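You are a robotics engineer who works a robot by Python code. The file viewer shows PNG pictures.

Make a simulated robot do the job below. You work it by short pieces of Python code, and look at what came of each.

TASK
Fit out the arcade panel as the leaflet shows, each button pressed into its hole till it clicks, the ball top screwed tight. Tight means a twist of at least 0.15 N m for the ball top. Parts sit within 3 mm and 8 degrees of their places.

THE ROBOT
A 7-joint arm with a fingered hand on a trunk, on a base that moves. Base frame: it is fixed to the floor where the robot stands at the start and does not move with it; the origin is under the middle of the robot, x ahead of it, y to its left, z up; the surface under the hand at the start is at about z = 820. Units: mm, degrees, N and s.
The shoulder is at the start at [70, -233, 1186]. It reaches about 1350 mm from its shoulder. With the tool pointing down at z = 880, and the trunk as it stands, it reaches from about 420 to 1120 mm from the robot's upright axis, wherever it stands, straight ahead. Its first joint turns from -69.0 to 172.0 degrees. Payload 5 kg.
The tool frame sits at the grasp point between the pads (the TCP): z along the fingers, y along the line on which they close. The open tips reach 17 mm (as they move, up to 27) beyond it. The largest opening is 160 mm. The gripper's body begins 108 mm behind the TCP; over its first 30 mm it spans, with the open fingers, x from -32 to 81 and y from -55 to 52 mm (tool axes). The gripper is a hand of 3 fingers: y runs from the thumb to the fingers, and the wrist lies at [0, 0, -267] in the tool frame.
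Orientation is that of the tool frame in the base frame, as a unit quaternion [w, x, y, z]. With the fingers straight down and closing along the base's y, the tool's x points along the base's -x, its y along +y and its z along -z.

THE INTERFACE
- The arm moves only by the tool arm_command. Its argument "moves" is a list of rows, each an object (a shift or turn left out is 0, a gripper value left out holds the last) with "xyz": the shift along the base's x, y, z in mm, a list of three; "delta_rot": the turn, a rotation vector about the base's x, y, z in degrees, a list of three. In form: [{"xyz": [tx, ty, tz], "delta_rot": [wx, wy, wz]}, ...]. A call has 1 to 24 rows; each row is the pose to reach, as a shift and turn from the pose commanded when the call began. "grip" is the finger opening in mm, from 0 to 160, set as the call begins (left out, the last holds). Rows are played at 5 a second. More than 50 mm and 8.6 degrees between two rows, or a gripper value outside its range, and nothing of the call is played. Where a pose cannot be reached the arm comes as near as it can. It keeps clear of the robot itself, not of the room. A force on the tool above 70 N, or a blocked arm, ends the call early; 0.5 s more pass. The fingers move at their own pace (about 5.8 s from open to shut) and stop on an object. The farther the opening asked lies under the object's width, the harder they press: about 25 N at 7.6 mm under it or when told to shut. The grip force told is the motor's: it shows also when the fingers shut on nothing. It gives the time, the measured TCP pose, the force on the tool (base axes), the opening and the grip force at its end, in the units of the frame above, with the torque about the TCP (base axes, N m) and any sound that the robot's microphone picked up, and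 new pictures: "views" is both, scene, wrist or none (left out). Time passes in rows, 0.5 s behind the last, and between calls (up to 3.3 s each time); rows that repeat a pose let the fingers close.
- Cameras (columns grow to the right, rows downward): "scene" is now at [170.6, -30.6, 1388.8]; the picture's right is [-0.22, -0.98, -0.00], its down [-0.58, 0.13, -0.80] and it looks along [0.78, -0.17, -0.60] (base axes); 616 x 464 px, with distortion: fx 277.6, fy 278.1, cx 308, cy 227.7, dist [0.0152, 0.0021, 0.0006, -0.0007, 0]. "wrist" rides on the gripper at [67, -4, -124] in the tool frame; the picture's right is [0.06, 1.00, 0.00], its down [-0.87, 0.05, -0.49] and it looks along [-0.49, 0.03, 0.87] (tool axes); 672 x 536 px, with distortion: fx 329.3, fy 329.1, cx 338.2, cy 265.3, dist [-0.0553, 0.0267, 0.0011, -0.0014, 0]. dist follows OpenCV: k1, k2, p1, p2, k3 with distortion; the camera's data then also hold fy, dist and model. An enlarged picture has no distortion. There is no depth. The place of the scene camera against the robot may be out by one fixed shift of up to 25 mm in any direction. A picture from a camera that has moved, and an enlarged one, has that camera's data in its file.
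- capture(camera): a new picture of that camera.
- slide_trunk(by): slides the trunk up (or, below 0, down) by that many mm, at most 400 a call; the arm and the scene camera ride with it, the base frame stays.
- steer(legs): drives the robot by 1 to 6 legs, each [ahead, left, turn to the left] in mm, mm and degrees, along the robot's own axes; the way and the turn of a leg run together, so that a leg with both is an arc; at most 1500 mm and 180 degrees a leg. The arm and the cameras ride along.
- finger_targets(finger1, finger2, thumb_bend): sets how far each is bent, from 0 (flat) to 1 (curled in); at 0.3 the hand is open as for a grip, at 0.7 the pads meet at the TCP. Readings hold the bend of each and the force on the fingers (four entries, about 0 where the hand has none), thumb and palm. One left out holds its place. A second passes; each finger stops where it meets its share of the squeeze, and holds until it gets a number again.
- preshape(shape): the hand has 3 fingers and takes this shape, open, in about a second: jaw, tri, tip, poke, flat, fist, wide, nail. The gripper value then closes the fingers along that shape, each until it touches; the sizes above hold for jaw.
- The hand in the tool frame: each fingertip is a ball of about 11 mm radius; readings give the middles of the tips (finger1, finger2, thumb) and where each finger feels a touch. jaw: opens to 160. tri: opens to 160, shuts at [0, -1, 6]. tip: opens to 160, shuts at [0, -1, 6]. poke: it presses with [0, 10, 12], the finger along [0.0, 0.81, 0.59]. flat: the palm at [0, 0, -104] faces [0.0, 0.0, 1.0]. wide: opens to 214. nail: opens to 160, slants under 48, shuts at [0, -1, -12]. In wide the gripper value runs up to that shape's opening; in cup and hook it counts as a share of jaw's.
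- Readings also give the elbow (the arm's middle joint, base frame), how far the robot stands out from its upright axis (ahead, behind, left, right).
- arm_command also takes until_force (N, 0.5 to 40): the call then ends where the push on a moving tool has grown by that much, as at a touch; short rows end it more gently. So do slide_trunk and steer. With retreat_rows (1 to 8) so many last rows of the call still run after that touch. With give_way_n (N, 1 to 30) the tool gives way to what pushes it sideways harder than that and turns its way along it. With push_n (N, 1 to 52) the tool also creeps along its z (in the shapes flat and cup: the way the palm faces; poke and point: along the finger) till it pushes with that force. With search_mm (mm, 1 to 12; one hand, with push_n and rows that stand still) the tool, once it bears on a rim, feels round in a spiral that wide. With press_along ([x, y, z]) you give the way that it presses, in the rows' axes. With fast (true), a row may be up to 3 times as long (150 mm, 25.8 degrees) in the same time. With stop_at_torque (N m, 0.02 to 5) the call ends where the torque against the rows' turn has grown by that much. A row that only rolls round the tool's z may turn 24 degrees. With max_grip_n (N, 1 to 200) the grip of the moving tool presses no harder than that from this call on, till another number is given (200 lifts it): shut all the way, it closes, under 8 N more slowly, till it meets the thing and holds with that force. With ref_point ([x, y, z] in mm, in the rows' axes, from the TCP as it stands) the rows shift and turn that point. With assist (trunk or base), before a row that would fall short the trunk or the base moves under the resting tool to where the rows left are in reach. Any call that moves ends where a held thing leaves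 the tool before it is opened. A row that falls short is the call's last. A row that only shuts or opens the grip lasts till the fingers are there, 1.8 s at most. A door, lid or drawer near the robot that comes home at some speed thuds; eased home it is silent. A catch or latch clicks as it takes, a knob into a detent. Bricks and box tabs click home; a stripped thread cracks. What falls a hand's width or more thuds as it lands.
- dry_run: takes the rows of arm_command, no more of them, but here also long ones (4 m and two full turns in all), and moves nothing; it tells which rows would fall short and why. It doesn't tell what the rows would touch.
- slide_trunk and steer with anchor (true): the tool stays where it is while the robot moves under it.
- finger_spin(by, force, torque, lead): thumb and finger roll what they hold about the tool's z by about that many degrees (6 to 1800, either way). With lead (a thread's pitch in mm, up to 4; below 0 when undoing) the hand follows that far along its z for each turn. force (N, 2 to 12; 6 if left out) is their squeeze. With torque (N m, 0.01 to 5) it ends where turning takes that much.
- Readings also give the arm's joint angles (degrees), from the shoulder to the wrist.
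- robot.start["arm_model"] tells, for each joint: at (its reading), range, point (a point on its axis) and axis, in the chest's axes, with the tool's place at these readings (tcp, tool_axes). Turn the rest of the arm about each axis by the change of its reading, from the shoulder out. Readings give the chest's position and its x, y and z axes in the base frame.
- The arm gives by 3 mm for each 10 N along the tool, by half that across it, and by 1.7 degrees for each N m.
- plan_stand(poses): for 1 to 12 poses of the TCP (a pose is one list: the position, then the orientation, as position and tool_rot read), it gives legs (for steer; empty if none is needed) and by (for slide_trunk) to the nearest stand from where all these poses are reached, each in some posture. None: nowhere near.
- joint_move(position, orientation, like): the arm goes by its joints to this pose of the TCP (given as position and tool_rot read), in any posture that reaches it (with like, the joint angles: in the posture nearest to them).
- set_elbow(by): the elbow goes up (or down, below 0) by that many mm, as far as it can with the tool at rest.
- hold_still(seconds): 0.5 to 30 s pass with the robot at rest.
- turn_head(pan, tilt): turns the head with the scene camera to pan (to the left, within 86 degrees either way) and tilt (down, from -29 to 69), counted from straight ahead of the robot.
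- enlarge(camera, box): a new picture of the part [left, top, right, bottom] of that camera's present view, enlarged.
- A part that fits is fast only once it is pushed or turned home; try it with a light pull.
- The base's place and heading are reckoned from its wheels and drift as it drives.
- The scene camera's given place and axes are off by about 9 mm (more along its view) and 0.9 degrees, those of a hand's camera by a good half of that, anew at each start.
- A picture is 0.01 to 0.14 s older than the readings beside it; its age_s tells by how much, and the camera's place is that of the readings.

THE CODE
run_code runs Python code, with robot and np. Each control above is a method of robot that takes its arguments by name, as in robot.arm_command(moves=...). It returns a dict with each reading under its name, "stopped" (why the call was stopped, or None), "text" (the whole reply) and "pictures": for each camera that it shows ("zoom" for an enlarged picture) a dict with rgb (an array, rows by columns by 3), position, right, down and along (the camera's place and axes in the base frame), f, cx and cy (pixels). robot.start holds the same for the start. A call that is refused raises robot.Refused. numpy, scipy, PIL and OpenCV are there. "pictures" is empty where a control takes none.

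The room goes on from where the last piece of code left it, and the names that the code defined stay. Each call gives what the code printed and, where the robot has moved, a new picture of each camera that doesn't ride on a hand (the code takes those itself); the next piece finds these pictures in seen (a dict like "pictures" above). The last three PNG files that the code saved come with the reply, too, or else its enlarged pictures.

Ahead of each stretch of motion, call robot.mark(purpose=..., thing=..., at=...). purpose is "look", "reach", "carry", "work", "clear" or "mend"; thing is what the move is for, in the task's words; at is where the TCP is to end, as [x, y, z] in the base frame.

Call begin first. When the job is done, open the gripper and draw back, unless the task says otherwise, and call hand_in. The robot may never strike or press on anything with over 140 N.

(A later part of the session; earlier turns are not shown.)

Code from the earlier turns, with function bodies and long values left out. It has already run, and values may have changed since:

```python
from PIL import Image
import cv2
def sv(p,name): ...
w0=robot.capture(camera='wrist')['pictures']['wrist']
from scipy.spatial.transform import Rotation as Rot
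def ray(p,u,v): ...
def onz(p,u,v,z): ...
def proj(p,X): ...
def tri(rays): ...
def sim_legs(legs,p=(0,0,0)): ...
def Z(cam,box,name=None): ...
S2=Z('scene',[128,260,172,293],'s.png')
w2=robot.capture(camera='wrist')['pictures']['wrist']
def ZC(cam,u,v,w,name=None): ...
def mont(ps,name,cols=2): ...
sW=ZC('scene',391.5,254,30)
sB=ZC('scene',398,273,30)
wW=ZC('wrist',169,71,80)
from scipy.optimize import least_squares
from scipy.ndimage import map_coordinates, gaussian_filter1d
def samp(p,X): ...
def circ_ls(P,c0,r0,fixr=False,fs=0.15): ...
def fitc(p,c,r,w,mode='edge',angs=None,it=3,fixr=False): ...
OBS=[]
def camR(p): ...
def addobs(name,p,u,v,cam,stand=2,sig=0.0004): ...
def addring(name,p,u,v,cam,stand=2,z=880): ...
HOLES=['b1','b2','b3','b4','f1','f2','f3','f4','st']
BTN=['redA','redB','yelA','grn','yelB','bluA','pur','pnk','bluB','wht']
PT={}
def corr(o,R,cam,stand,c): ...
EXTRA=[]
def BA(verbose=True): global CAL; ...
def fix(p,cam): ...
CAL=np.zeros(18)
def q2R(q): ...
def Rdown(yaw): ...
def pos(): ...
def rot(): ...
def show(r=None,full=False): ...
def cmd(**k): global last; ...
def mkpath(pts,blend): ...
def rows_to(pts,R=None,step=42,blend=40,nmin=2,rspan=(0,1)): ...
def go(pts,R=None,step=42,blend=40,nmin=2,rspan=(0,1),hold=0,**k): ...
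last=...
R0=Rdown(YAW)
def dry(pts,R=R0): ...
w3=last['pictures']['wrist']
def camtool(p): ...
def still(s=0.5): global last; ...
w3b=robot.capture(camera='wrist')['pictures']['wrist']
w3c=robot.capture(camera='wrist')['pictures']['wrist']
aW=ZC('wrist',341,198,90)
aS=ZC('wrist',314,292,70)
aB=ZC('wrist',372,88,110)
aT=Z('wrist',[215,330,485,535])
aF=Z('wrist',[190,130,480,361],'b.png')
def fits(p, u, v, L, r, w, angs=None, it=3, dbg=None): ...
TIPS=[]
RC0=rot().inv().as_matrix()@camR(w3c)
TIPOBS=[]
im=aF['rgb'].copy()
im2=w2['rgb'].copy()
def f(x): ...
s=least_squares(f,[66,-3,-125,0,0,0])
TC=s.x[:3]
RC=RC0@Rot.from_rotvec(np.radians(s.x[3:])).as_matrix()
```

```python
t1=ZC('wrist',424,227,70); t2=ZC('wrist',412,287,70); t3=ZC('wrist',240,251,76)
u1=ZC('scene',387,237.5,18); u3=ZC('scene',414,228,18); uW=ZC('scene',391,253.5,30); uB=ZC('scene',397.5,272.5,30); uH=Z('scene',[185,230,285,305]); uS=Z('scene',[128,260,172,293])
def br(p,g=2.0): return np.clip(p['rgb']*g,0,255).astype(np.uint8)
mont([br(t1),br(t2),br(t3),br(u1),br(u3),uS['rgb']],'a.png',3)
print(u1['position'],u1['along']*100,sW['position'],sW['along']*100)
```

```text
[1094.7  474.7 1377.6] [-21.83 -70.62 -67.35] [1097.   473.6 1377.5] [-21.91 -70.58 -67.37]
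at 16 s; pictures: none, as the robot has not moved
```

View /workdir/runs/start0/a.png

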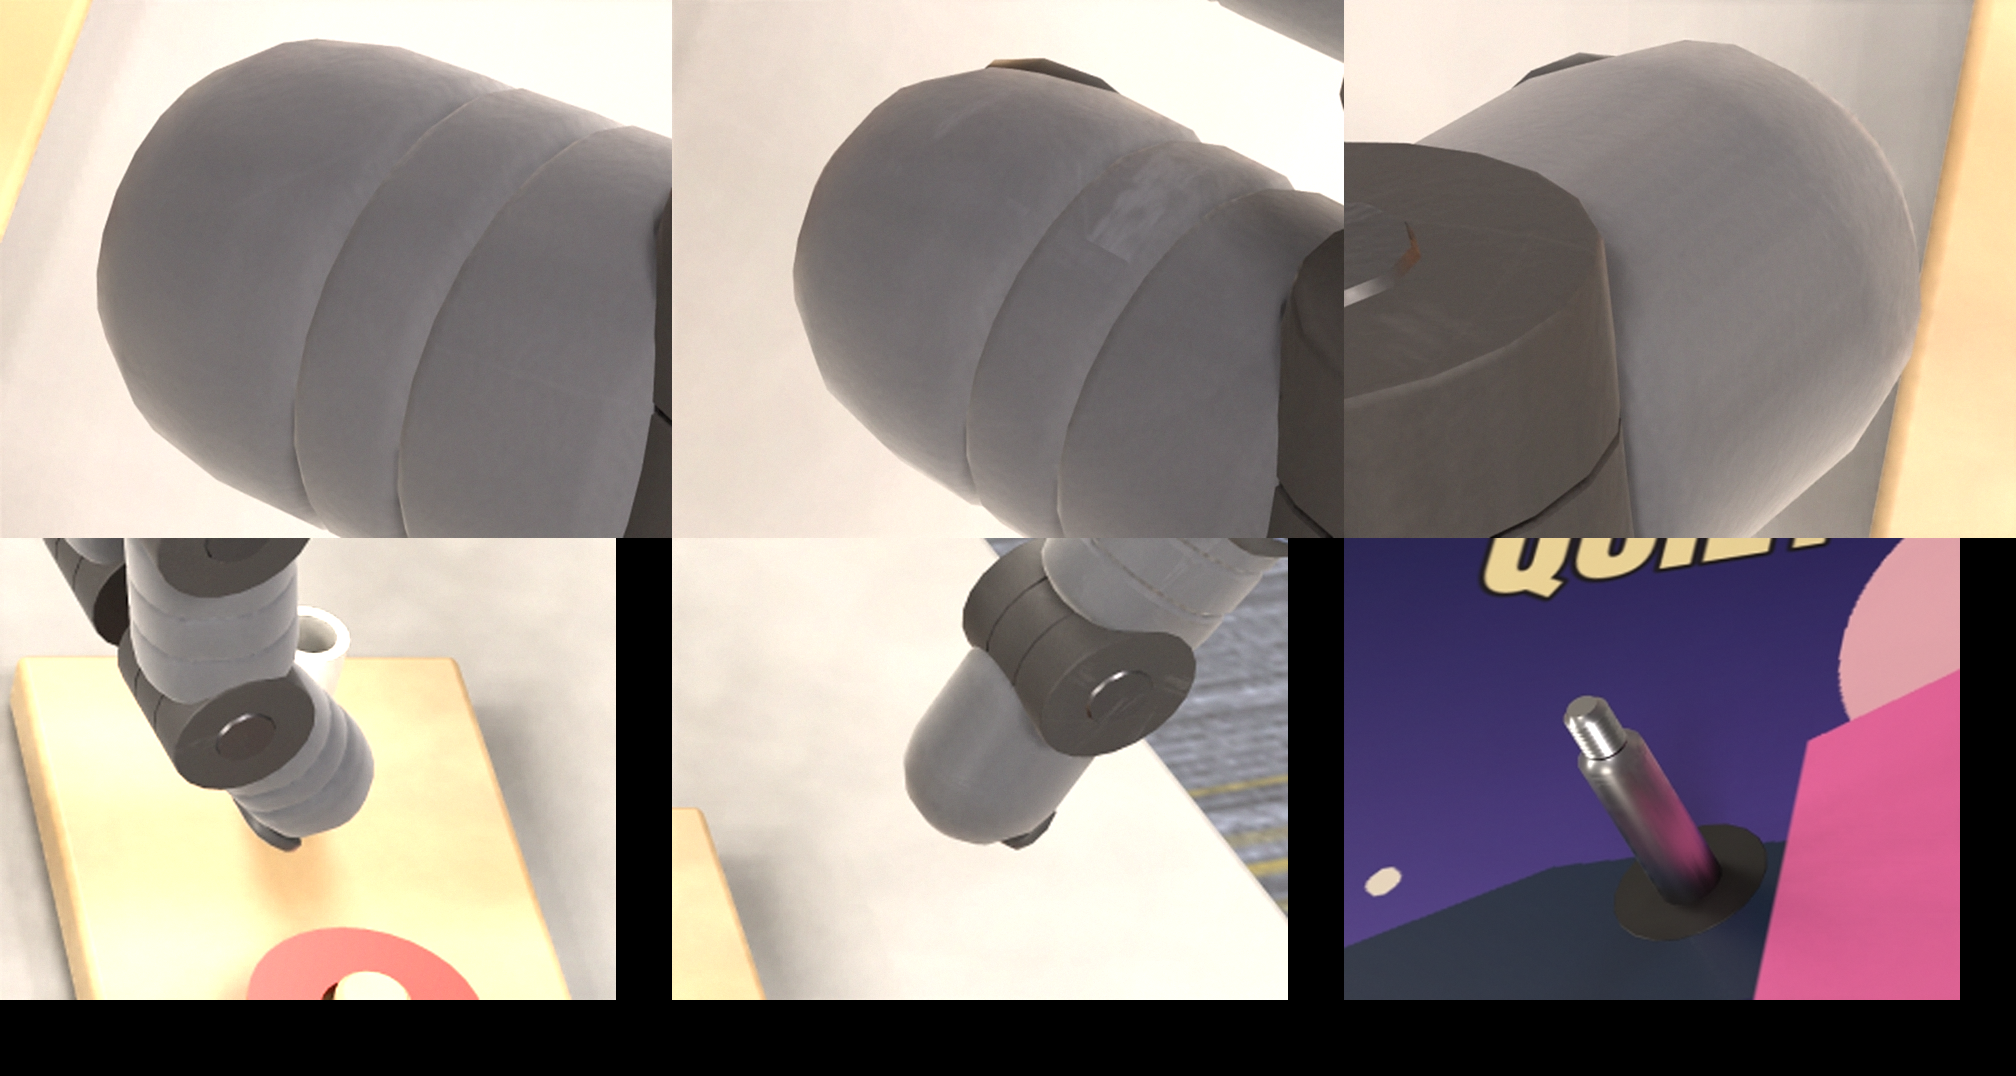

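```python
import inspect
def BA(verbose=True,only=None):
    global CAL,VIEW
    names=sorted({b['n'] for b in OBS})
    for n in names:
        if n not in PT:
            b=[b for b in OBS if b['n']==n][-1]; d=b['R']@b['d']; PT[n]=b['o']+d*(880-b['o'][2])/d[2]
    ix={n:i for i,n in enumerate(names)}
    pri=np.array([.01,.01,.01,.4,.4,.4,15,15,15,.7,.7,.7,20,20,1,.05,.05,1.])
    groups={}
    for b in OBS: groups.setdefault(b['key'],[]).append(b)
    G=[(g[0],np.array([ix[b['n']] for b in g]),np.array([b['d'] for b in g]),np.array([b['sig'] for b in g]),g) for g in groups.values()]
    nG=len(G); nP=len(names)
    def f(x,detail=False):
        c=x[:18]; P=x[18:18+3*nP].reshape(-1,3); E=x[18+3*nP:].reshape(-1,6)
        res=[c/pri,(E/np.array([.8,.8,.8,.07,.07,.07])).ravel()]
        for k,(b,ii,d,sg,g) in enumerate(G):
            o,R=corr(b['o'],b['R'],b['cam'],b['stand'],c)
            o=o+E[k,:3]; R=R@Rot.from_rotvec(np.radians(E[k,3:])).as_matrix()
            v=(P[ii]-o)@R; L=np.linalg.norm(v,axis=1,keepdims=True); e=v/L-d
            res.append((e/sg[:,None]).ravel())
            if detail:
                VIEW[b['key']]=(o,R)
                if verbose: print(b['key'][:1],b['o'],E[k],' '.join('%s:%.2f'%(q['n'],np.linalg.norm(a)*l[0]) for q,a,l in zip(g,e,L) if q['n'] not in BTN))
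        g=lambda n:P[ix[n]]
        zs=np.array([g(n)[2] for n in HOLES+['shB']]); res.append((zs-zs.mean())/0.05)
        zs=np.array([g(n)[2] for n in BTN]); res.append((zs-zs.mean())/0.1)
        res.append((g('shT')-g('shB'))[:2]/0.1)
        for ex in EXTRA: res.append(np.atleast_1d(ex(g,c)))
        return np.concatenate(res)
    x0=np.concatenate([CAL]+[PT[n] for n in names]+[np.zeros(6*nG)]); x0[:3]=0
    s=least_squares(f,x0,x_scale='jac'); s=least_squares(f,s.x,loss='soft_l1',x_scale='jac',max_nfev=30)
    CAL=s.x[:18]; C=np.sqrt(np.diag(np.linalg.pinv(s.jac.T@s.jac)))
    for n in names: PT[n]=s.x[18+3*ix[n]:21+3*ix[n]]
    print('cal',CAL[3:12],'\nsd',C[3:12]); VIEW={}; f(s.x,True)
    for n in (only or names): print(n,PT[n],C[18+3*ix[n]:21+3*ix[n]])
for n,a in dict(b1=(118,258),b2=(230,211),b3=(339,193),b4=(446,187),f1=(94,354),f2=(212,302),f3=(327,283),f4=(440,276),st=(462,77)).items(): addring(n,uH,a[0]-3,a[1],'scene')
c=onz(uW,309,217,846); h=np.degrees(np.arctan2(*(c-uW['position'])[1::-1])); f=fitc(uW,c,19,1.5,angs=np.arange(h-95,h+95,3)); print(f); addobs('wsh',uW,*proj(uW,f[0])[0],'scene')
d,s,e=fits(uB,309,229,730,17.5,2); print(17.5/s,e); addobs('ball',uB,*proj(uB,uB['position']+d*700)[0],'scene')
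addobs('shT',uS,241,170,'scene')
dbg=[]
for n,p,cam,u,v,L,r,an in [('F1',t1,'wrist',325,272,147,10.4,range(115,280,3)),('F1',u1,'scene',310,233,690,10.4,range(-20,95,3)),('TH',t3,'wrist',333,280,150,11.5,range(-100,50,3)),('TH',u3,'scene',305,230,720,11.5,range(70,205,3))]:
    im=br(p).copy(); d,s,e=fits(p,u,v,L,r,0.9,an,dbg=im); uv=proj(p,p['position']+d*L)[0]; print(n,cam,uv,s*L,e); dbg.append(im)
    addobs(n,p,*uv,cam,2,0.5/L)
mont(dbg,'dbg.png')
BA(only=['F1','TH','wsh','ball','slv','shT','shB','b1','f4'])
for n in ['F1','TH','wsh']: print(n,rot().inv().apply(PT[n]-pos()))
```

```text
(array([747.86,  73.9 , 846.  ]), np.float64(19.13354503674214), 0.02354209237563687, 1.0)
707.730913433598 0.07565049963565507
F1 wrist [333.68 272.91] 10.57091288234021 0.07822102751989846
F1 scene [303.11 229.36] 10.180022934751323 0.06288817658445467
TH wrist [324.59 282.99] 12.15315149036448 0.07887254617340123
TH scene [311.28 230.57] 11.472404987801323 0.0451529024478905
cal [-0.11 -0.11  0.53  9.52 -5.01  7.91  0.15  0.23  0.19] 
sd [0.19 0.2  0.31 3.35 2.1  3.15 0.18 0.29 0.26]
('scene',) [1097.   473.6 1377.5] [ 0.04 -0.05 -0.04 -0.    0.   -0.  ] b1:0.04 b2:0.03 b3:0.01 b4:0.02 f1:0.01 f2:0.00 f3:0.01 f4:0.04 st:0.02 slv:0.17 peg:0.25 shT:0.04 shB:0.31 org:0.14 wsh:0.04 ball:0.06
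('wrist',) [ 894.9   53.1 1211. ] [ 0.53  0.39 -0.16  0.07  0.01  0.  ] f4:0.03 f3:0.02 f2:0.01 b4:0.01 b3:0.00 b2:0.02 b1:0.02 st:0.01 slv:0.06 peg:0.09 org:0.11 wsh:0.03
('wrist',) [ 736.2  138.  1052. ] [-0.48 -0.37  0.16 -0.08 -0.01  0.01] slv:0.03 wsh:0.01 peg:0.04 ball:0.01 org:0.27 F1:0.06 TH:0.16
('scene',) [1094.7  474.7 1377.6] [-0.07  0.04  0.04  0.   -0.    0.  ] b1:0.01 b2:0.01 b3:0.01 b4:0.02 f1:0.01 f2:0.02 f3:0.02 f4:0.04 st:0.01 wsh:0.01 ball:0.07 shT:0.06 F1:0.06 TH:0.16
F1 [769.71  82.51 925.17] [0.98 1.1  1.67]
TH [689.93  73.69 924.63] [1.59 1.61 2.42]
wsh [735.78  71.23 849.23] [1.08 1.11 1.93]
ball [755.03 133.24 850.69] [1.05 1.1  1.86]
slv [713.46   5.68 869.34] [1.24 1.26 1.79]
shT [1292.61   19.02  923.81] [3.2  3.33 1.95]
shB [1292.61   19.03  881.59] [3.2  3.33 1.99]
b1 [1188.26   17.22  881.59] [2.59 2.66 1.99]
f4 [1077.64   61.5   881.59] [1.89 2.01 1.99]
F1 [14.51 36.39  2.03]
TH [ -1.81 -42.2    2.35]
wsh [ 0.07  3.47 77.88]
at 16 s; pictures: dbg.png
```

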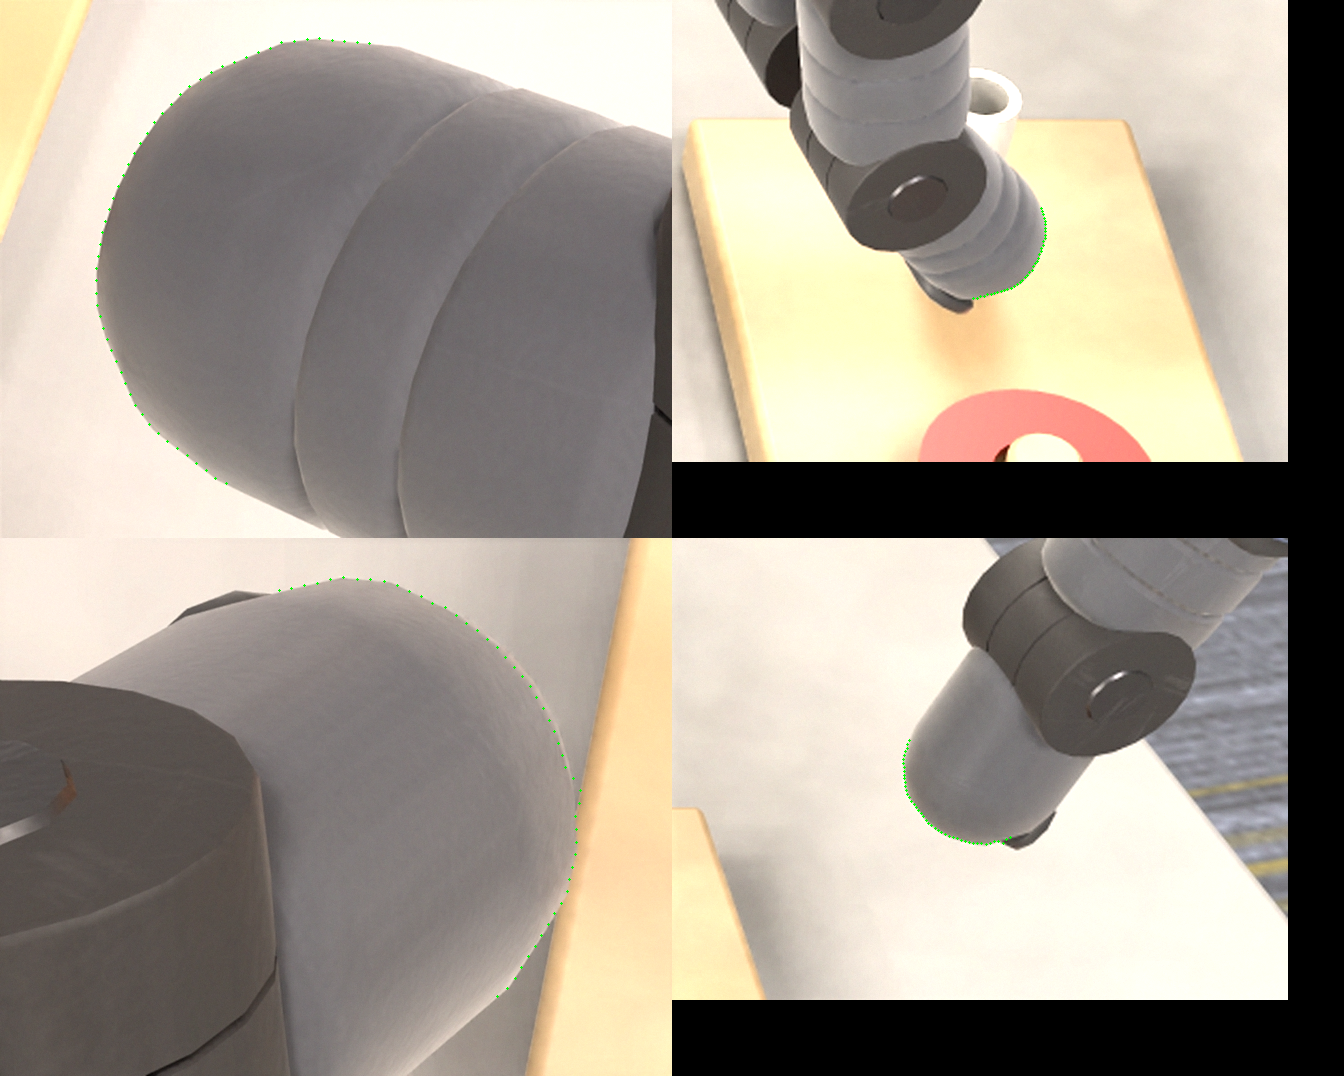

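```python
key=[k for k in VIEW if k[0]=='wrist' and abs(k[2]-736.2)<.5][0]
o,R=VIEW[key]
TC=rot().inv().apply(o-pos())+np.array([1.0,2.4,3.8]); RC=rot().inv().as_matrix()@R
RCAL=camR(aW).T@R; TCc=RC.T@TC
print(TC,np.degrees(Rot.from_matrix(RCAL).as_rotvec()))
def rel(p):
    R=camR(p)@RCAL; q=dict(p); q['position']=R@TCc; q['right'],q['down'],q['along']=R.T; return q
def wz(X,size,name=None):
    # enlarged wrist picture round the point X (relative to TCP, base axes), size mm wide
    p=rel(robot.capture(camera='wrist')['pictures']['wrist']); uv=proj(p,X)[0]
    w=size*p['f']/((np.array(X)-p['position'])@p['along'])
    return rel(ZC('wrist',uv[0],uv[1],min(w,670),name))
def sz(X,size,name=None):
    p=fix(robot.capture(camera='scene')['pictures']['scene'],'scene'); uv=proj(p,X)[0]
    w=size*p['f']/((np.array(X)-p['position'])@p['along'])
    return fix(ZC('scene',uv[0],uv[1],w,name),'scene')
def far(p,c,half=95):
    h=np.degrees(np.arctan2(*(np.array(c)-p['position'])[1::-1])); return np.arange(h-half,h+half,3)
def scale_to(p,f,r): return p['position']+(f[0]-p['position'])*r/f[1]
def T(v): return rot().inv().apply(v)
p=rel(aW); c=onz(p,341,267,-82); f=fitc(p,c,19,1.5,angs=far(p,c)); W=scale_to(p,f,19.0); print(W,T(W))
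d=W-rot().apply([0,2.05,4.5])
robot.mark(purpose='reach',thing='dust washer',at=list(pos()+d))
go([pos()+d*[1,1,.5],pos()+d],step=22,grip=46); show()
p=wz(rot().apply([0,2,4.5]),90,'a.png'); c=rot().apply([0,2,4.5]); f=fitc(p,c,19,3,angs=far(p,c,130),it=4); W=scale_to(p,f,19.0); print(f,T(W))
q=sz(PT['wsh'],120,'b.png')
```

```text
[  67.2     0.1  -121.26] [-0.2  -0.13  0.54]
[  6.18   0.5  -81.59] [ 1.07  5.88 81.61]
t: 17.5 | position: [737.2, 71.4, 851.9] | tool_rot: [0.001, 0.74, 0.673, 0.002] | force: [0.6, 0.7, 0.6] | moment: [-0.01, -0.05, 0.02] | finger_gap: 45.0 | grasp_force: 0.1 | bend: [0.58, 0.58, 0.58] | finger forces: [0.2, 0.4, 0.0, 0.0, 0.1, 0.1] | fingertips: [[14.4, 32.7, 7.0], [-15.1, 33.7, 6.9], [-0.2, -34.6, 5.2]] | touch: [-, [-19.1, 33.1, 18.8], -] | joint angles: [123.6, 55.0, -130.5, 126.6, -69.6, 7.9, 66.3] | joints allow a turn about the tool's z of: [100.0, -240.0]
(array([ 1.13, -0.03, -4.49]), np.float64(18.897910384242696), 0.02315336116007316, 1.0) [-0.29  1.12  5.18]
at 18 s; pictures: scene, a.png, b.png
```

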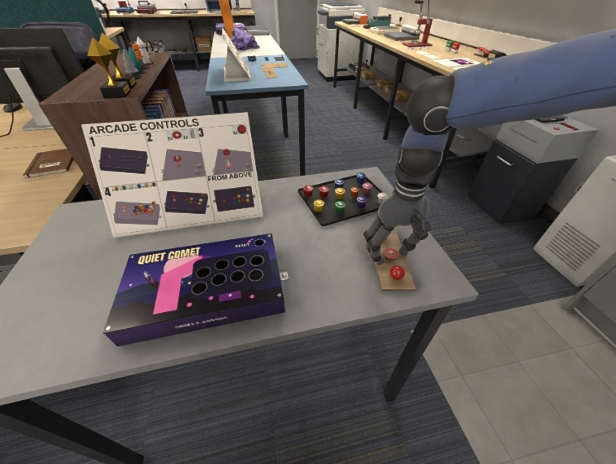

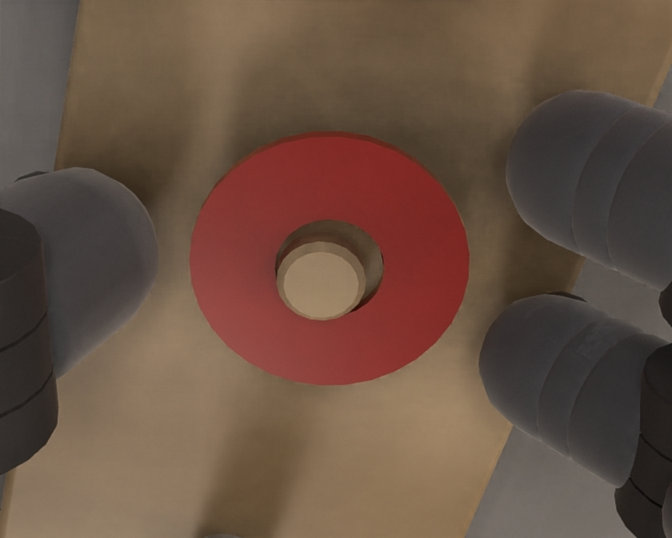

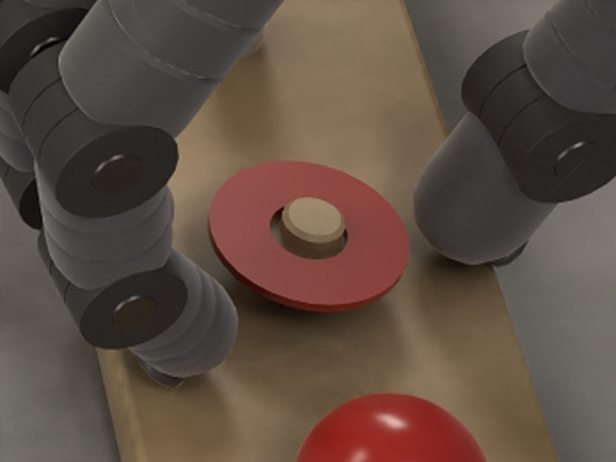

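```python
cmd(moves=[dict(xyz=[-0.5,0,0.5])]*4,grip=0,max_grip_n=6); show()
def held_washer(name='a.png'):
    c=rot().apply([0,2,5.5]); p=wz(c,90,name); f=fitc(p,c,19,3,angs=far(p,c,110),it=4); W=scale_to(p,f,19.0); print(f,T(W)); return p,W
p,W=held_washer(); q=sz(PT['wsh'],120,'b.png')
```

```text
t: 19.3 | position: [737.4, 71.0, 851.1] | tool_rot: [0.001, 0.74, 0.673, 0.001] | force: [0.1, 0.0, -0.2] | mean force: [-0.37, 0.1, 0.44] | moment: [0.0, 0.03, 0.02] | finger_gap: 29.8 | grasp_force: 5.9 | bend: [0.64, 0.63, 0.62] | finger forces: [2.6, 3.4, 0.1, 0.0, 5.4, 0.0] | fingertips: [[15.4, 24.3, 6.7], [-14.5, 24.2, 6.5], [-0.5, -26.9, 3.4]] | touch: [[10.7, 16.4, 6.2], [-12.3, 17.2, 8.1], [0.1, -16.9, 4.2]] | joint angles: [123.6, 55.1, -130.5, 126.6, -69.7, 7.7, 66.2] | joints allow a turn about the tool's z of: [100.0, -240.0]
(array([ 1.82, -1.03, -5.49]), np.float64(19.156549156245095), 0.05733643593491422, 1.0) [-0.3   1.88  4.46]
at 19 s; pictures: scene, a.png, b.png
```

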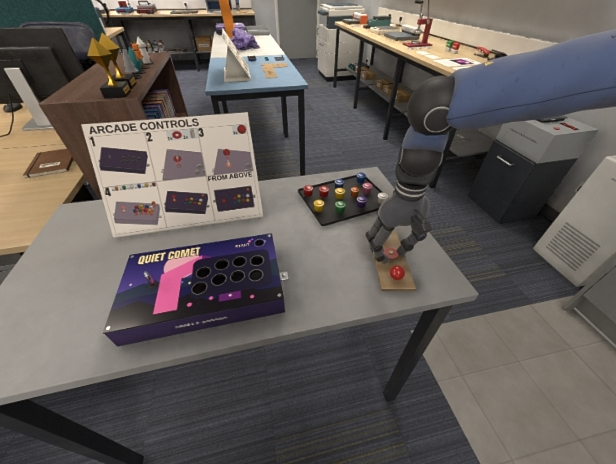

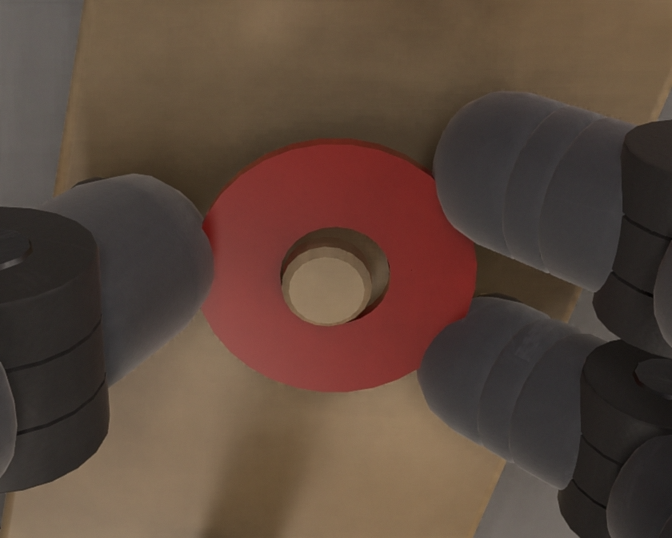

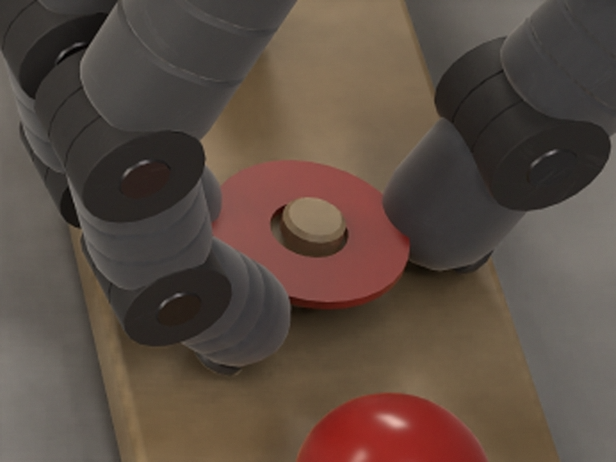

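```python
robot.mark(purpose='carry',thing='dust washer',at=[1293,20,898])
p0=pos()
go([[p0[0],p0[1],1000],[1293,20,1000]],R0,step=45,blend=[(115,150)],views='wrist'); show()
sv(last['pictures']['wrist'],'w.png')
p,W=held_washer()
```

```text
t: 23.5 | position: [1292.6, 20.2, 1000.1] | tool_rot: [-0.003, 0.74, 0.672, 0.0] | force: [0.1, -0.2, -0.1] | moment: [0.03, 0.0, -0.03] | finger_gap: 29.8 | grasp_force: 5.9 | bend: [0.64, 0.63, 0.62] | finger forces: [2.6, 3.0, 0.1, 0.0, 5.1, 0.1] | fingertips: [[15.4, 24.3, 6.7], [-14.5, 24.2, 6.5], [-0.5, -26.9, 3.4]] | touch: [[10.8, 16.1, 6.1], [-10.7, 17.0, 5.6], [0.0, -16.8, 5.8]] | joint angles: [123.4, 0.6, -105.8, 105.0, -66.4, 28.5, 105.7] | joints allow a turn about the tool's z of: [70.0, -260.0]
(array([ 1.77, -0.94, -5.51]), np.float64(19.173790225429464), 0.06973214874654587, 1.0) [-0.17  1.86  4.35]
at 23 s; pictures: scene, w.png, a.png
```

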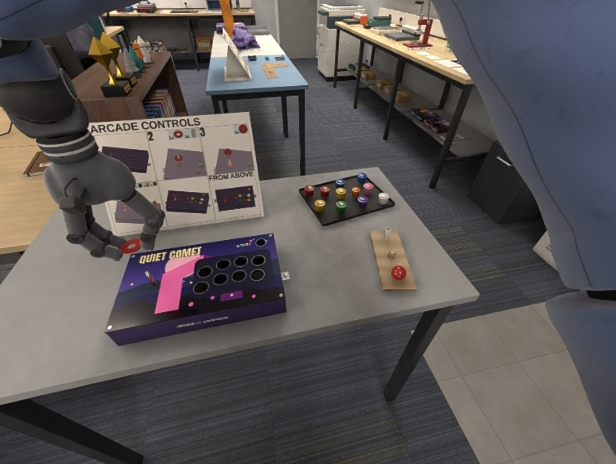

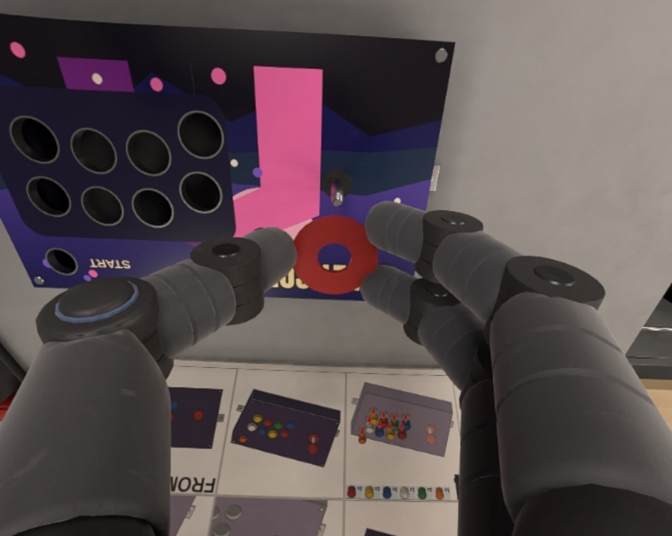

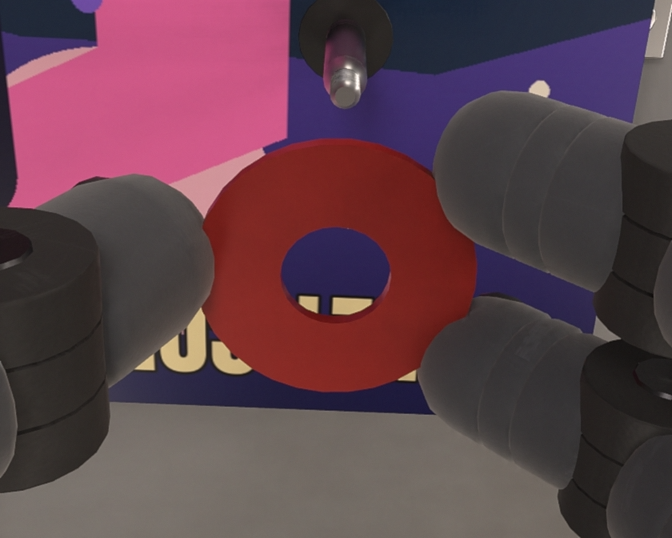

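```python
w4=robot.capture(camera='wrist')['pictures']['wrist']
cH=Z('wrist',[0,95,240,287]); cS=ZC('wrist',337,188,56); vS=Z('scene',[128,260,172,293]); vH=Z('scene',[185,230,285,305]); vW=ZC('scene',132,246,50)
for p,cam in [(cH,'wrist'),(vH,'scene')]:
    for n in HOLES:
        uv=proj(fix(p,cam),PT[n])[0]; f=addring(n,p,*uv,cam); f=addring(n,p,*proj(p,f[0])[0],cam); print(cam,n,f[1:3])
for p,cam in [(cS,'wrist'),(vS,'scene'),(S2,'scene'),(uS,'scene')]:
    uv=proj(fix(p,cam),PT['shB'])[0]; f=fitc(p,onz(p,*uv,881.6),11,2.5,it=5); print('shB',f); addobs('shB',p,*proj(p,f[0])[0],cam)
mont([cS,vS,cH,vW],'a.png')
```

```text
wrist b1 (np.float64(15.731581757080823), 0.020641749305604584)
wrist b2 (np.float64(15.749861581546519), 0.026049971154416873)
wrist b3 (np.float64(15.760348020344274), 0.020093818191193158)
wrist b4 (np.float64(15.765905436334767), 0.021144683123274)
wrist f1 (np.float64(15.721334588305968), 0.021063250878213147)
wrist f2 (np.float64(15.746492234291605), 0.020796240005557465)
wrist f3 (np.float64(15.753727602563925), 0.02124520784420092)
wrist f4 (np.float64(15.759763337749078), 0.020927901366503576)
wrist st (np.float64(12.764931163971942), 0.023788013510928963)
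scene b1 (np.float64(15.69681897244193), 0.02141777286308333)
scene b2 (np.float64(15.690170765388837), 0.02105755589873759)
scene b3 (np.float64(15.682722610354693), 0.02232350654885451)
scene b4 (np.float64(15.678388048275412), 0.020633183351430162)
scene f1 (np.float64(15.706681469292649), 0.02084290649648679)
scene f2 (np.float64(15.69175451218168), 0.020985199922561648)
scene f3 (np.float64(15.68729944888001), 0.022859407296086154)
scene f4 (np.float64(15.686308377757262), 0.02133492622067301)
scene st (np.float64(12.66414983718913), 0.019411681892625765)
shB (array([1292.16,   21.66,  881.6 ]), np.float64(10.978354925393878), 0.05700114091062769, 1.0)
shB (array([1307.84,   26.59,  881.6 ]), np.float64(11.00904879658747), 0.06260898192596542, 1.0)
shB (array([1307.82,   26.48,  881.6 ]), np.float64(11.0145180898215), 0.06425735078948236, 1.0)
shB (array([1307.84,   26.52,  881.6 ]), np.float64(10.991791934835781), 0.0979432691119877, 1.0)
at 23 s; pictures: a.png
```

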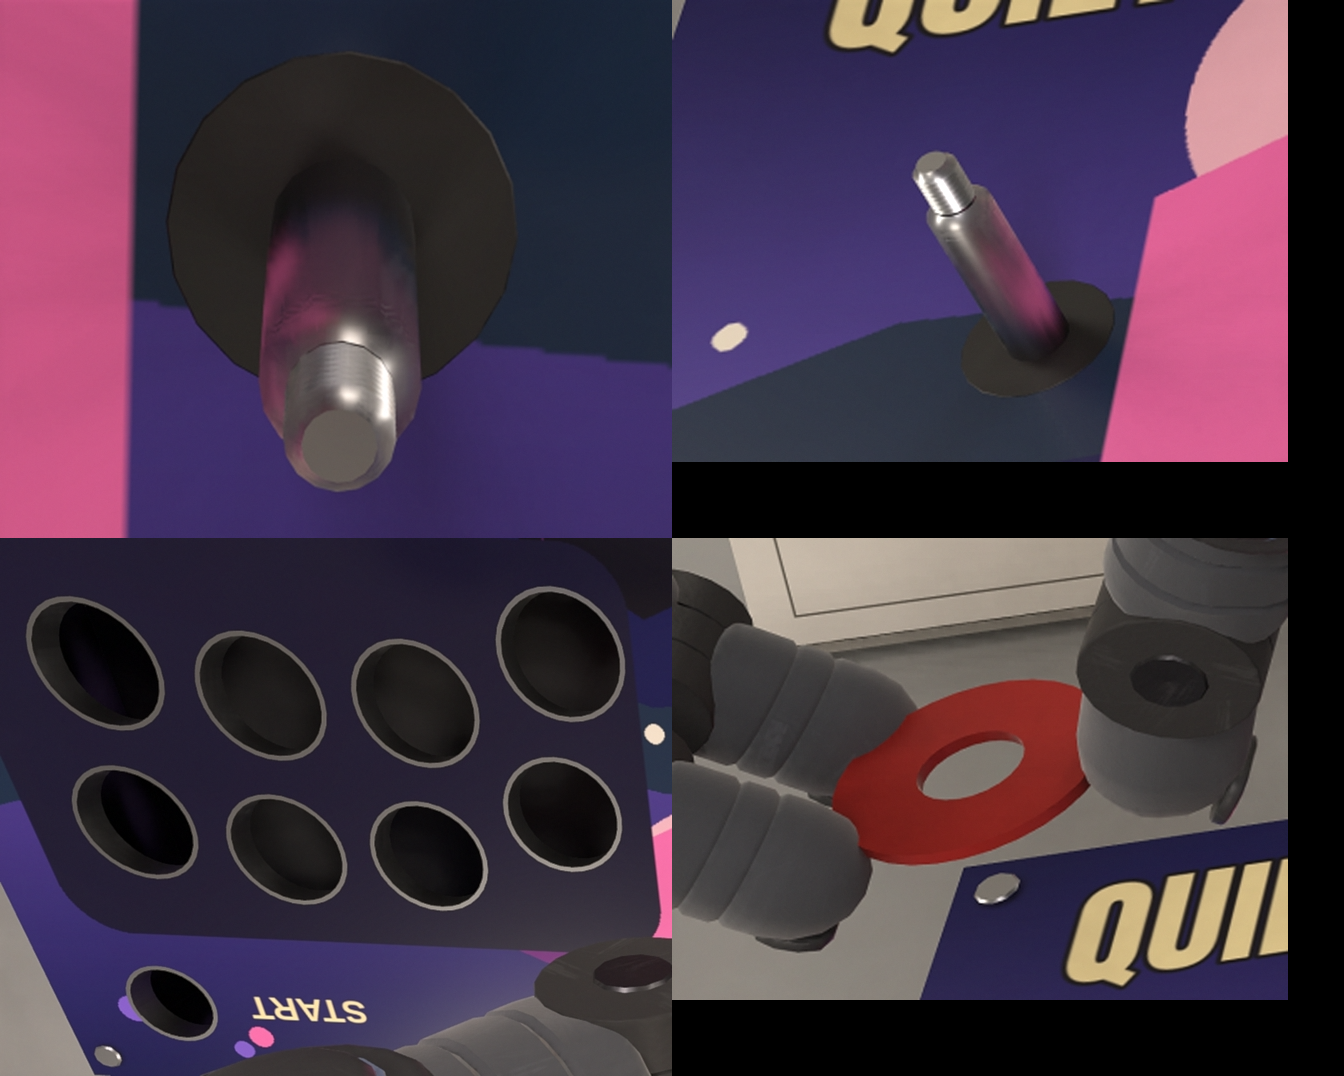

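```python
f=fitc(cS,onz(cS,340,447,924),2,0.4); print(f); addobs('shT',cS,*proj(cS,f[0])[0],'wrist'); addobs('shT',vS,260,164,'scene')
cW=ZC('wrist',335,255,110)
for p,cam,a in [(cW,'wrist',(336,269)),(vW,'scene',(299,228))]:
    c=onz(p,*a,999); f=fitc(p,c,19,2,angs=far(p,c,100),it=4); 
    f2=fitc(p,f[0],7.4,0.6,angs=far(p,c,100)+180); print(f,f2); addobs('hw',p,*proj(p,(f[0]+f2[0])/2)[0],cam,2,0.001)
BA(only=HOLES+['hw','shT','shB','wsh','slv','ball'])
print(PT['shT']-PT['hw'], pos(), [np.linalg.norm(PT['b%d'%i]-PT['f%d'%i]) for i in (1,2,3,4)],np.linalg.norm(PT['b2']-PT['b3']))
print(camtool(w4))
```

```text
(array([1292.71,   21.54,  924.  ]), np.float64(2.411002856127363), 0.09895175574429116, 1.0)
(array([1291.36,   21.81,  999.  ]), np.float64(19.158419378957873), 0.0536860416344247, 1.0) (array([1291.54,   21.35,  999.  ]), np.float64(7.390742794327065), 0.024346096099907122, 1.0)
(array([1306.84,   25.8 ,  999.  ]), np.float64(19.13901638508116), 0.1455284429859205, 1.0) (array([1307.34,   24.75,  999.  ]), np.float64(7.523876659389963), 0.025331499681981562, 1.0)
cal [-0.06  0.01  0.32 11.56 -4.78  7.63  0.12  0.05  0.05] 
sd [0.13 0.1  0.13 1.78 1.51 1.26 0.13 0.15 0.11]
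('scene',) [1097.   473.6 1377.5] [-0.01 -0.04  0.01 -0.01 -0.   -0.  ] b1:0.07 b2:0.04 b3:0.01 b4:0.01 f1:0.06 f2:0.02 f3:0.02 f4:0.03 st:0.04 slv:0.17 peg:0.24 shT:0.17 org:0.09 wsh:0.03 ball:0.05 shB:0.09
('wrist',) [ 894.9   53.1 1211. ] [ 0.69  0.73 -0.25  0.09 -0.   -0.  ] f4:0.07 f3:0.04 f2:0.01 b4:0.03 b3:0.01 b2:0.05 b1:0.08 st:0.02 slv:0.05 peg:0.09 org:0.13 wsh:0.04
('wrist',) [ 736.2  138.  1052. ] [-0.64 -0.43  0.19 -0.09 -0.01  0.  ] slv:0.03 wsh:0.01 peg:0.04 ball:0.01 org:0.29 F1:0.07 TH:0.15
('scene',) [1094.7  474.7 1377.6] [-0.05  0.05  0.05  0.   -0.    0.  ] b1:0.09 b2:0.04 b3:0.02 b4:0.01 f1:0.06 f2:0.03 f3:0.02 f4:0.03 st:0.04 wsh:0.01 ball:0.06 shT:0.25 F1:0.07 TH:0.14 shB:0.08
('wrist',) [1296.    88.2 1125.6] [ 0.01 -0.15  0.06 -0.    0.02  0.01] b1:0.06 b2:0.04 b3:0.01 b4:0.04 f1:0.03 f2:0.01 f3:0.04 f4:0.10 st:0.06 shB:0.15 shT:0.21 hw:0.01
('scene',) [1099.8  473.  1377.5] [ 0.03 -0.03 -0.06  0.    0.    0.  ] b1:0.06 b2:0.03 b3:0.01 b4:0.02 f1:0.05 f2:0.02 f3:0.02 f4:0.05 st:0.04 shB:0.08 shT:0.04 hw:0.19
b1 [1188.19   19.27  881.79] [0.74 0.87 0.86]
b2 [1147.16    8.76  881.78] [0.71 0.85 0.85]
b3 [1107.34   12.21  881.78] [0.69 0.82 0.85]
b4 [1068.03   21.63  881.77] [0.68 0.8  0.85]
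f1 [1197.78   60.6   881.78] [0.72 0.85 0.85]
f2 [1156.76   50.09  881.78] [0.7  0.82 0.85]
f3 [1116.95   53.53  881.77] [0.68 0.79 0.85]
f4 [1077.63   62.96  881.77] [0.67 0.77 0.85]
st [1052.05  -35.24  881.78] [0.72 0.87 0.86]
hw [1291.58   21.79 1000.09] [0.83 1.1  1.37]
shT [1292.85   21.1   923.76] [0.88 0.97 0.86]
shB [1292.78   21.19  881.77] [0.88 0.98 0.86]
wsh [735.93  71.36 849.34] [1.03 1.   0.98]
slv [713.9    5.73 869.37] [1.08 1.05 0.96]
ball [754.91 133.41 850.83] [0.99 0.98 0.96]
[  1.27  -0.69 -76.33] [1292.6   20.2 1000.1] [np.float64(42.42217775650472), np.float64(42.42589081648097), np.float64(42.425934913227344), np.float64(42.42896223814229)] 39.96865815232089
(array([  68.52,   -3.71, -125.21]), array([[  6.31,  99.8 ,   0.03],
       [-87.  ,   5.52, -49.01],
       [-48.91,   3.07,  87.16]]))
at 23 s; pictures: 084_zoom.png
```

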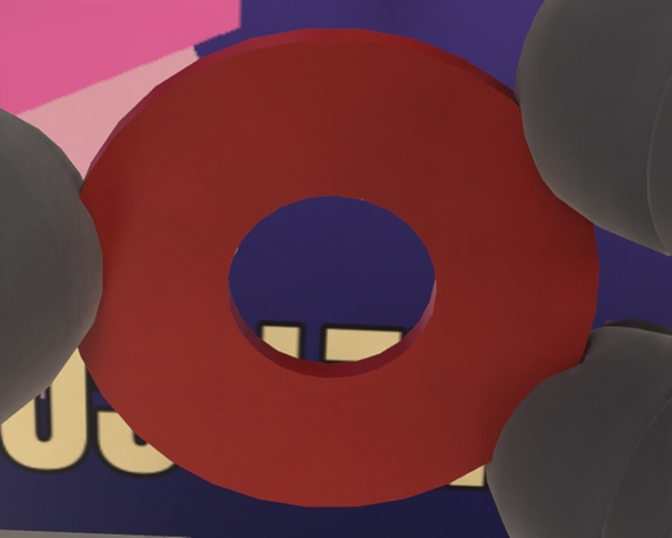

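```python
RCAL=Rot.from_rotvec(np.radians(CAL[3:6])).as_matrix()
# keep the fingertip region fixed under the new rotation
RCn=RC@Rot.from_rotvec(np.radians([-0.2,-0.13,0.54])).as_matrix().T@RCAL
print(TC,RCn@TCc); RC=RCn; TC=RC@TCc
p0=pos(); d=np.array([1.27,-0.69,-100.5])
go([p0+[d[0],d[1],-30],p0+d],step=20,blend=10); show()
c=rot().apply([0,2,4.4]); p=wz(c,70,'a.png'); q=sz(PT['shB']+[0,0,20],100,'b.png')
```

```text
[  67.2     0.1  -121.26] [  66.9    -0.23 -121.43]
t: 25.6 | position: [1292.4, 19.3, 898.5] | tool_rot: [-0.003, 0.74, 0.672, 0.001] | force: [-0.4, -0.6, 0.2] | moment: [0.02, -0.02, -0.01] | finger_gap: 29.8 | grasp_force: 5.2 | bend: [0.64, 0.63, 0.62] | finger forces: [2.6, 2.9, 0.0, 0.0, 5.1, 0.1] | fingertips: [[15.4, 24.3, 6.7], [-14.5, 24.2, 6.5], [-0.5, -26.9, 3.4]] | touch: [[11.0, 16.2, 6.2], [-11.6, 16.9, 6.9], [-0.6, -16.0, 4.9]] | joint angles: [117.0, -1.3, -110.5, 105.9, -62.7, 20.5, 107.2] | joints allow a turn about the tool's z of: [70.0, -230.0]
at 26 s; pictures: scene, a.png, b.png
```

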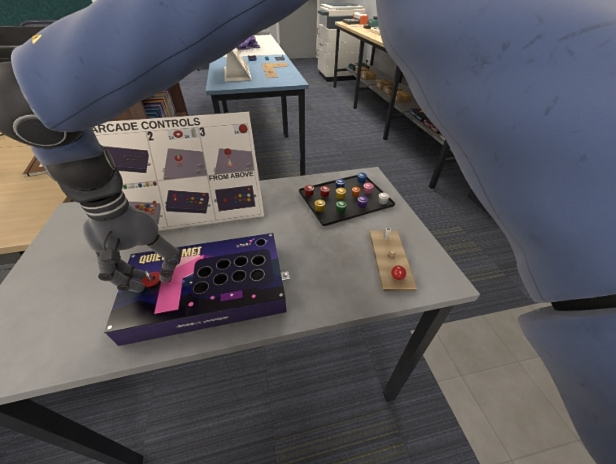

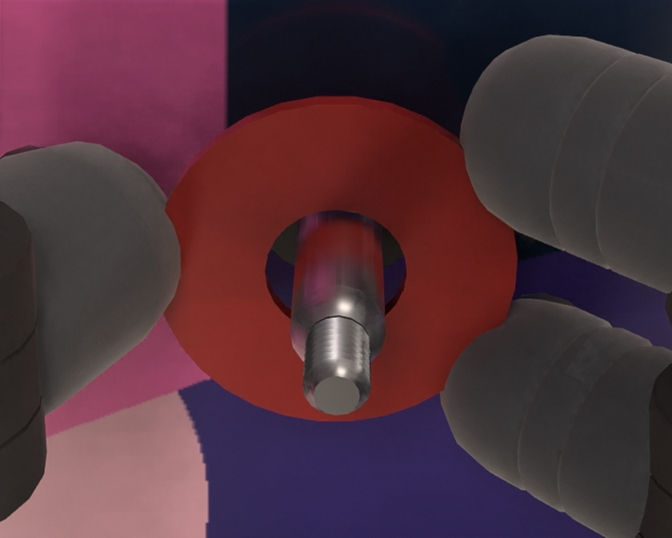

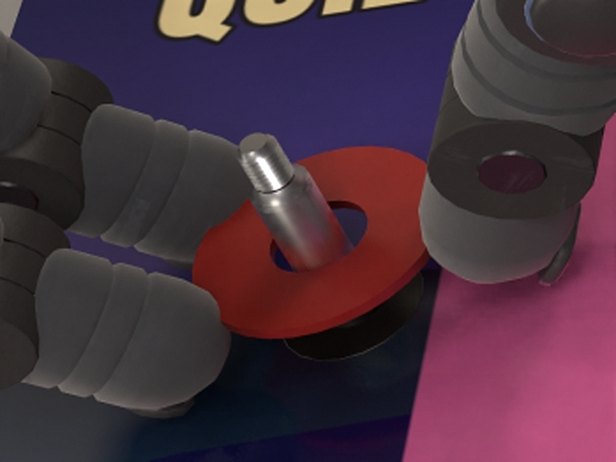

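```python
def shift(p,d): q=dict(p); q['position']=np.array(p['position'])+d; return q
def draw(p,circs,im=None,col=(0,255,0)):
    im=p['rgb'].copy() if im is None else im
    for c,r in circs:
        A=np.radians(np.arange(0,360,5)); X=np.array(c)+r*np.stack([np.cos(A),np.sin(A),0*A],1)
        for u in proj(p,X):
            if abs(u).max()<5000: cv2.circle(im,(int(round(u[0])),int(round(u[1]))),1,col,-1)
    return im
def zon(p,u,v,X):  # height at which the pixel's ray passes the vertical through X
    o,d=ray(p,u,v); t=(np.array(X)[:2]-o[:2])@d[:2]/(d[:2]@d[:2]); return o+d*t
pa=fix(aS,'wrist'); top=fitc(pa,onz(pa,326,370,869.37),4.9,.6)[0]
for z in (833,834,835,836,837,838,839):
    c=np.r_[top[:2],z]; f=fitc(pa,c,6.8,1.5,angs=far(pa,c,80)+180); print(z,f[0]-top,f[1:3])
pv=fix(vS,'scene'); sb=fitc(pv,PT['shB'],11,1.5)[0]
im1=draw(pv,[(sb,11),(sb+[0,0,42],2.05),(sb+[0,0,35],3),(sb+[0,0,33],4.5),(sb,4.5)])
# now
q2=shift(q,PT['shT']-onz(q,257,146,PT['shT'][2])); print('scene shift',q2['position']-q['position'])
c=rot().apply([0,2,4.4]); fo=fitc(p,c,19,2,angs=far(p,c,100)); fi=fitc(p,fo[0],7.4,.8,angs=np.r_[far(p,c,30)+90,far(p,c,30)-90]); print(fo,fi)
for zt in (20,21,22,23): print(zt,onz(p,337,396,zt))
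for zw in (897,898,899):
    c=onz(q2,319,237,zw); print(fitc(q2,c,7.4,1,angs=np.r_[far(q2,c,30)+90,far(q2,c,30)-90,far(q2,c,50)+180])[0]-PT['shB'])
mont([im1,draw(q2,[(np.r_[PT['shB'][:2],898.3],19),(np.r_[PT['shB'][:2],898.3],7.4),(PT['shB'],11)])],'a.png')
```

```text
833 [ -0.31  -1.62 -36.37] (np.float64(6.871359291551851), 0.017104109696140846)
834 [ -0.26  -1.11 -35.37] (np.float64(6.9235499312689806), 0.02978025158167652)
835 [ -0.17  -0.52 -34.37] (np.float64(6.911361057753867), 0.03041018489894176)
836 [ -0.06   0.11 -33.37] (np.float64(6.858835236786987), 0.028708428921081275)
837 [  0.06   0.78 -32.37] (np.float64(6.777401745016553), 0.026265865650165754)
838 [  0.18   1.41 -31.37] (np.float64(6.71132058151626), 0.02069311443388866)
839 [  0.29   2.01 -30.37] (np.float64(6.690376522964106), 0.018799739468170262)
scene shift [ 0.48 -0.5   0.  ]
(array([ 1.86, -0.26, -4.41]), np.float64(19.047452640675054), 0.05192879337902667, 1.0) (array([ 1.92, -0.6 , -4.41]), np.float64(7.385603194073104), 0.020402356473084193, 1.0)
20 [ 2.35 -0.09 20.  ]
21 [ 2.39  0.56 21.  ]
22 [ 2.43  1.21 22.  ]
23 [ 2.47  1.86 23.  ]
[ 0.75 -3.45 15.23]
[ 0.32 -2.5  16.23]
[-0.11 -1.57 17.23]
at 26 s; pictures: a.png
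```

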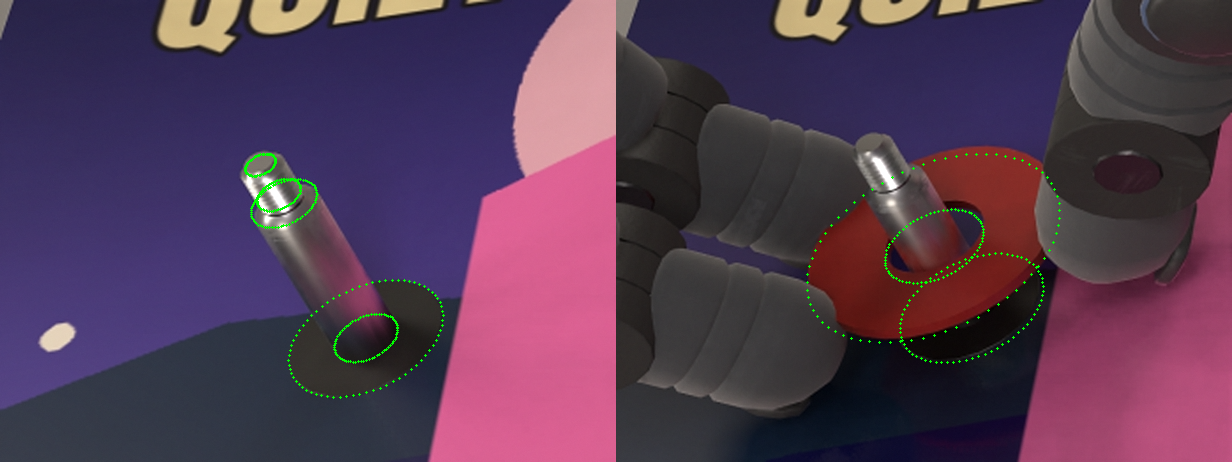

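```python
cmd(moves=[dict(xyz=[0.45,0.5,-1.8]),dict(xyz=[0.45,0.5,-3.0])]); show()
robot.mark(purpose='clear',thing='dust washer',at=[1293,20,960])
cmd(moves=[dict(xyz=[0,0,0])]*2,grip=42); show()
c=np.array([1.9,-0.5,-17.5]); p=wz(c,70); q=sz(PT['shB']+[0,0,20],100); mont([p,q],'a.png')
```

```text
t: 26.1 | position: [1294.1, 19.6, 896.7] | tool_rot: [-0.003, 0.74, 0.672, 0.001] | force: [0.9, -0.1, 0.5] | moment: [0.02, -0.02, 0.0] | finger_gap: 29.8 | grasp_force: 6.2 | bend: [0.64, 0.63, 0.62] | finger forces: [2.6, 3.0, 0.0, 0.0, 5.2, 0.0] | fingertips: [[15.4, 24.3, 6.7], [-14.5, 24.2, 6.5], [-0.5, -26.9, 3.4]] | touch: [[10.6, 15.6, 5.5], [-12.6, 16.7, 7.3], [0.5, -16.5, 5.6]] | joint angles: [116.8, -1.4, -110.5, 105.9, -62.7, 20.3, 107.3] | joints allow a turn about the tool's z of: [70.0, -230.0]
t: 27.6 | position: [1294.1, 19.6, 897.0] | tool_rot: [-0.003, 0.74, 0.672, 0.001] | force: [-0.4, -0.4, 0.0] | mean force: [0.03, 0.06, -0.04] | moment: [-0.02, 0.01, 0.02] | finger_gap: 41.9 | grasp_force: 0.0 | bend: [0.6, 0.6, 0.59] | finger forces: [0.1, 0.0, 0.0, 0.0, 0.0, 0.1] | fingertips: [[14.8, 31.7, 5.3], [-15.3, 31.2, 5.7], [0.6, -32.5, 5.0]] | joint angles: [116.8, -1.4, -110.5, 105.9, -62.7, 20.3, 107.3] | joints allow a turn about the tool's z of: [70.0, -230.0]
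at 28 s; pictures: scene, a.png
```

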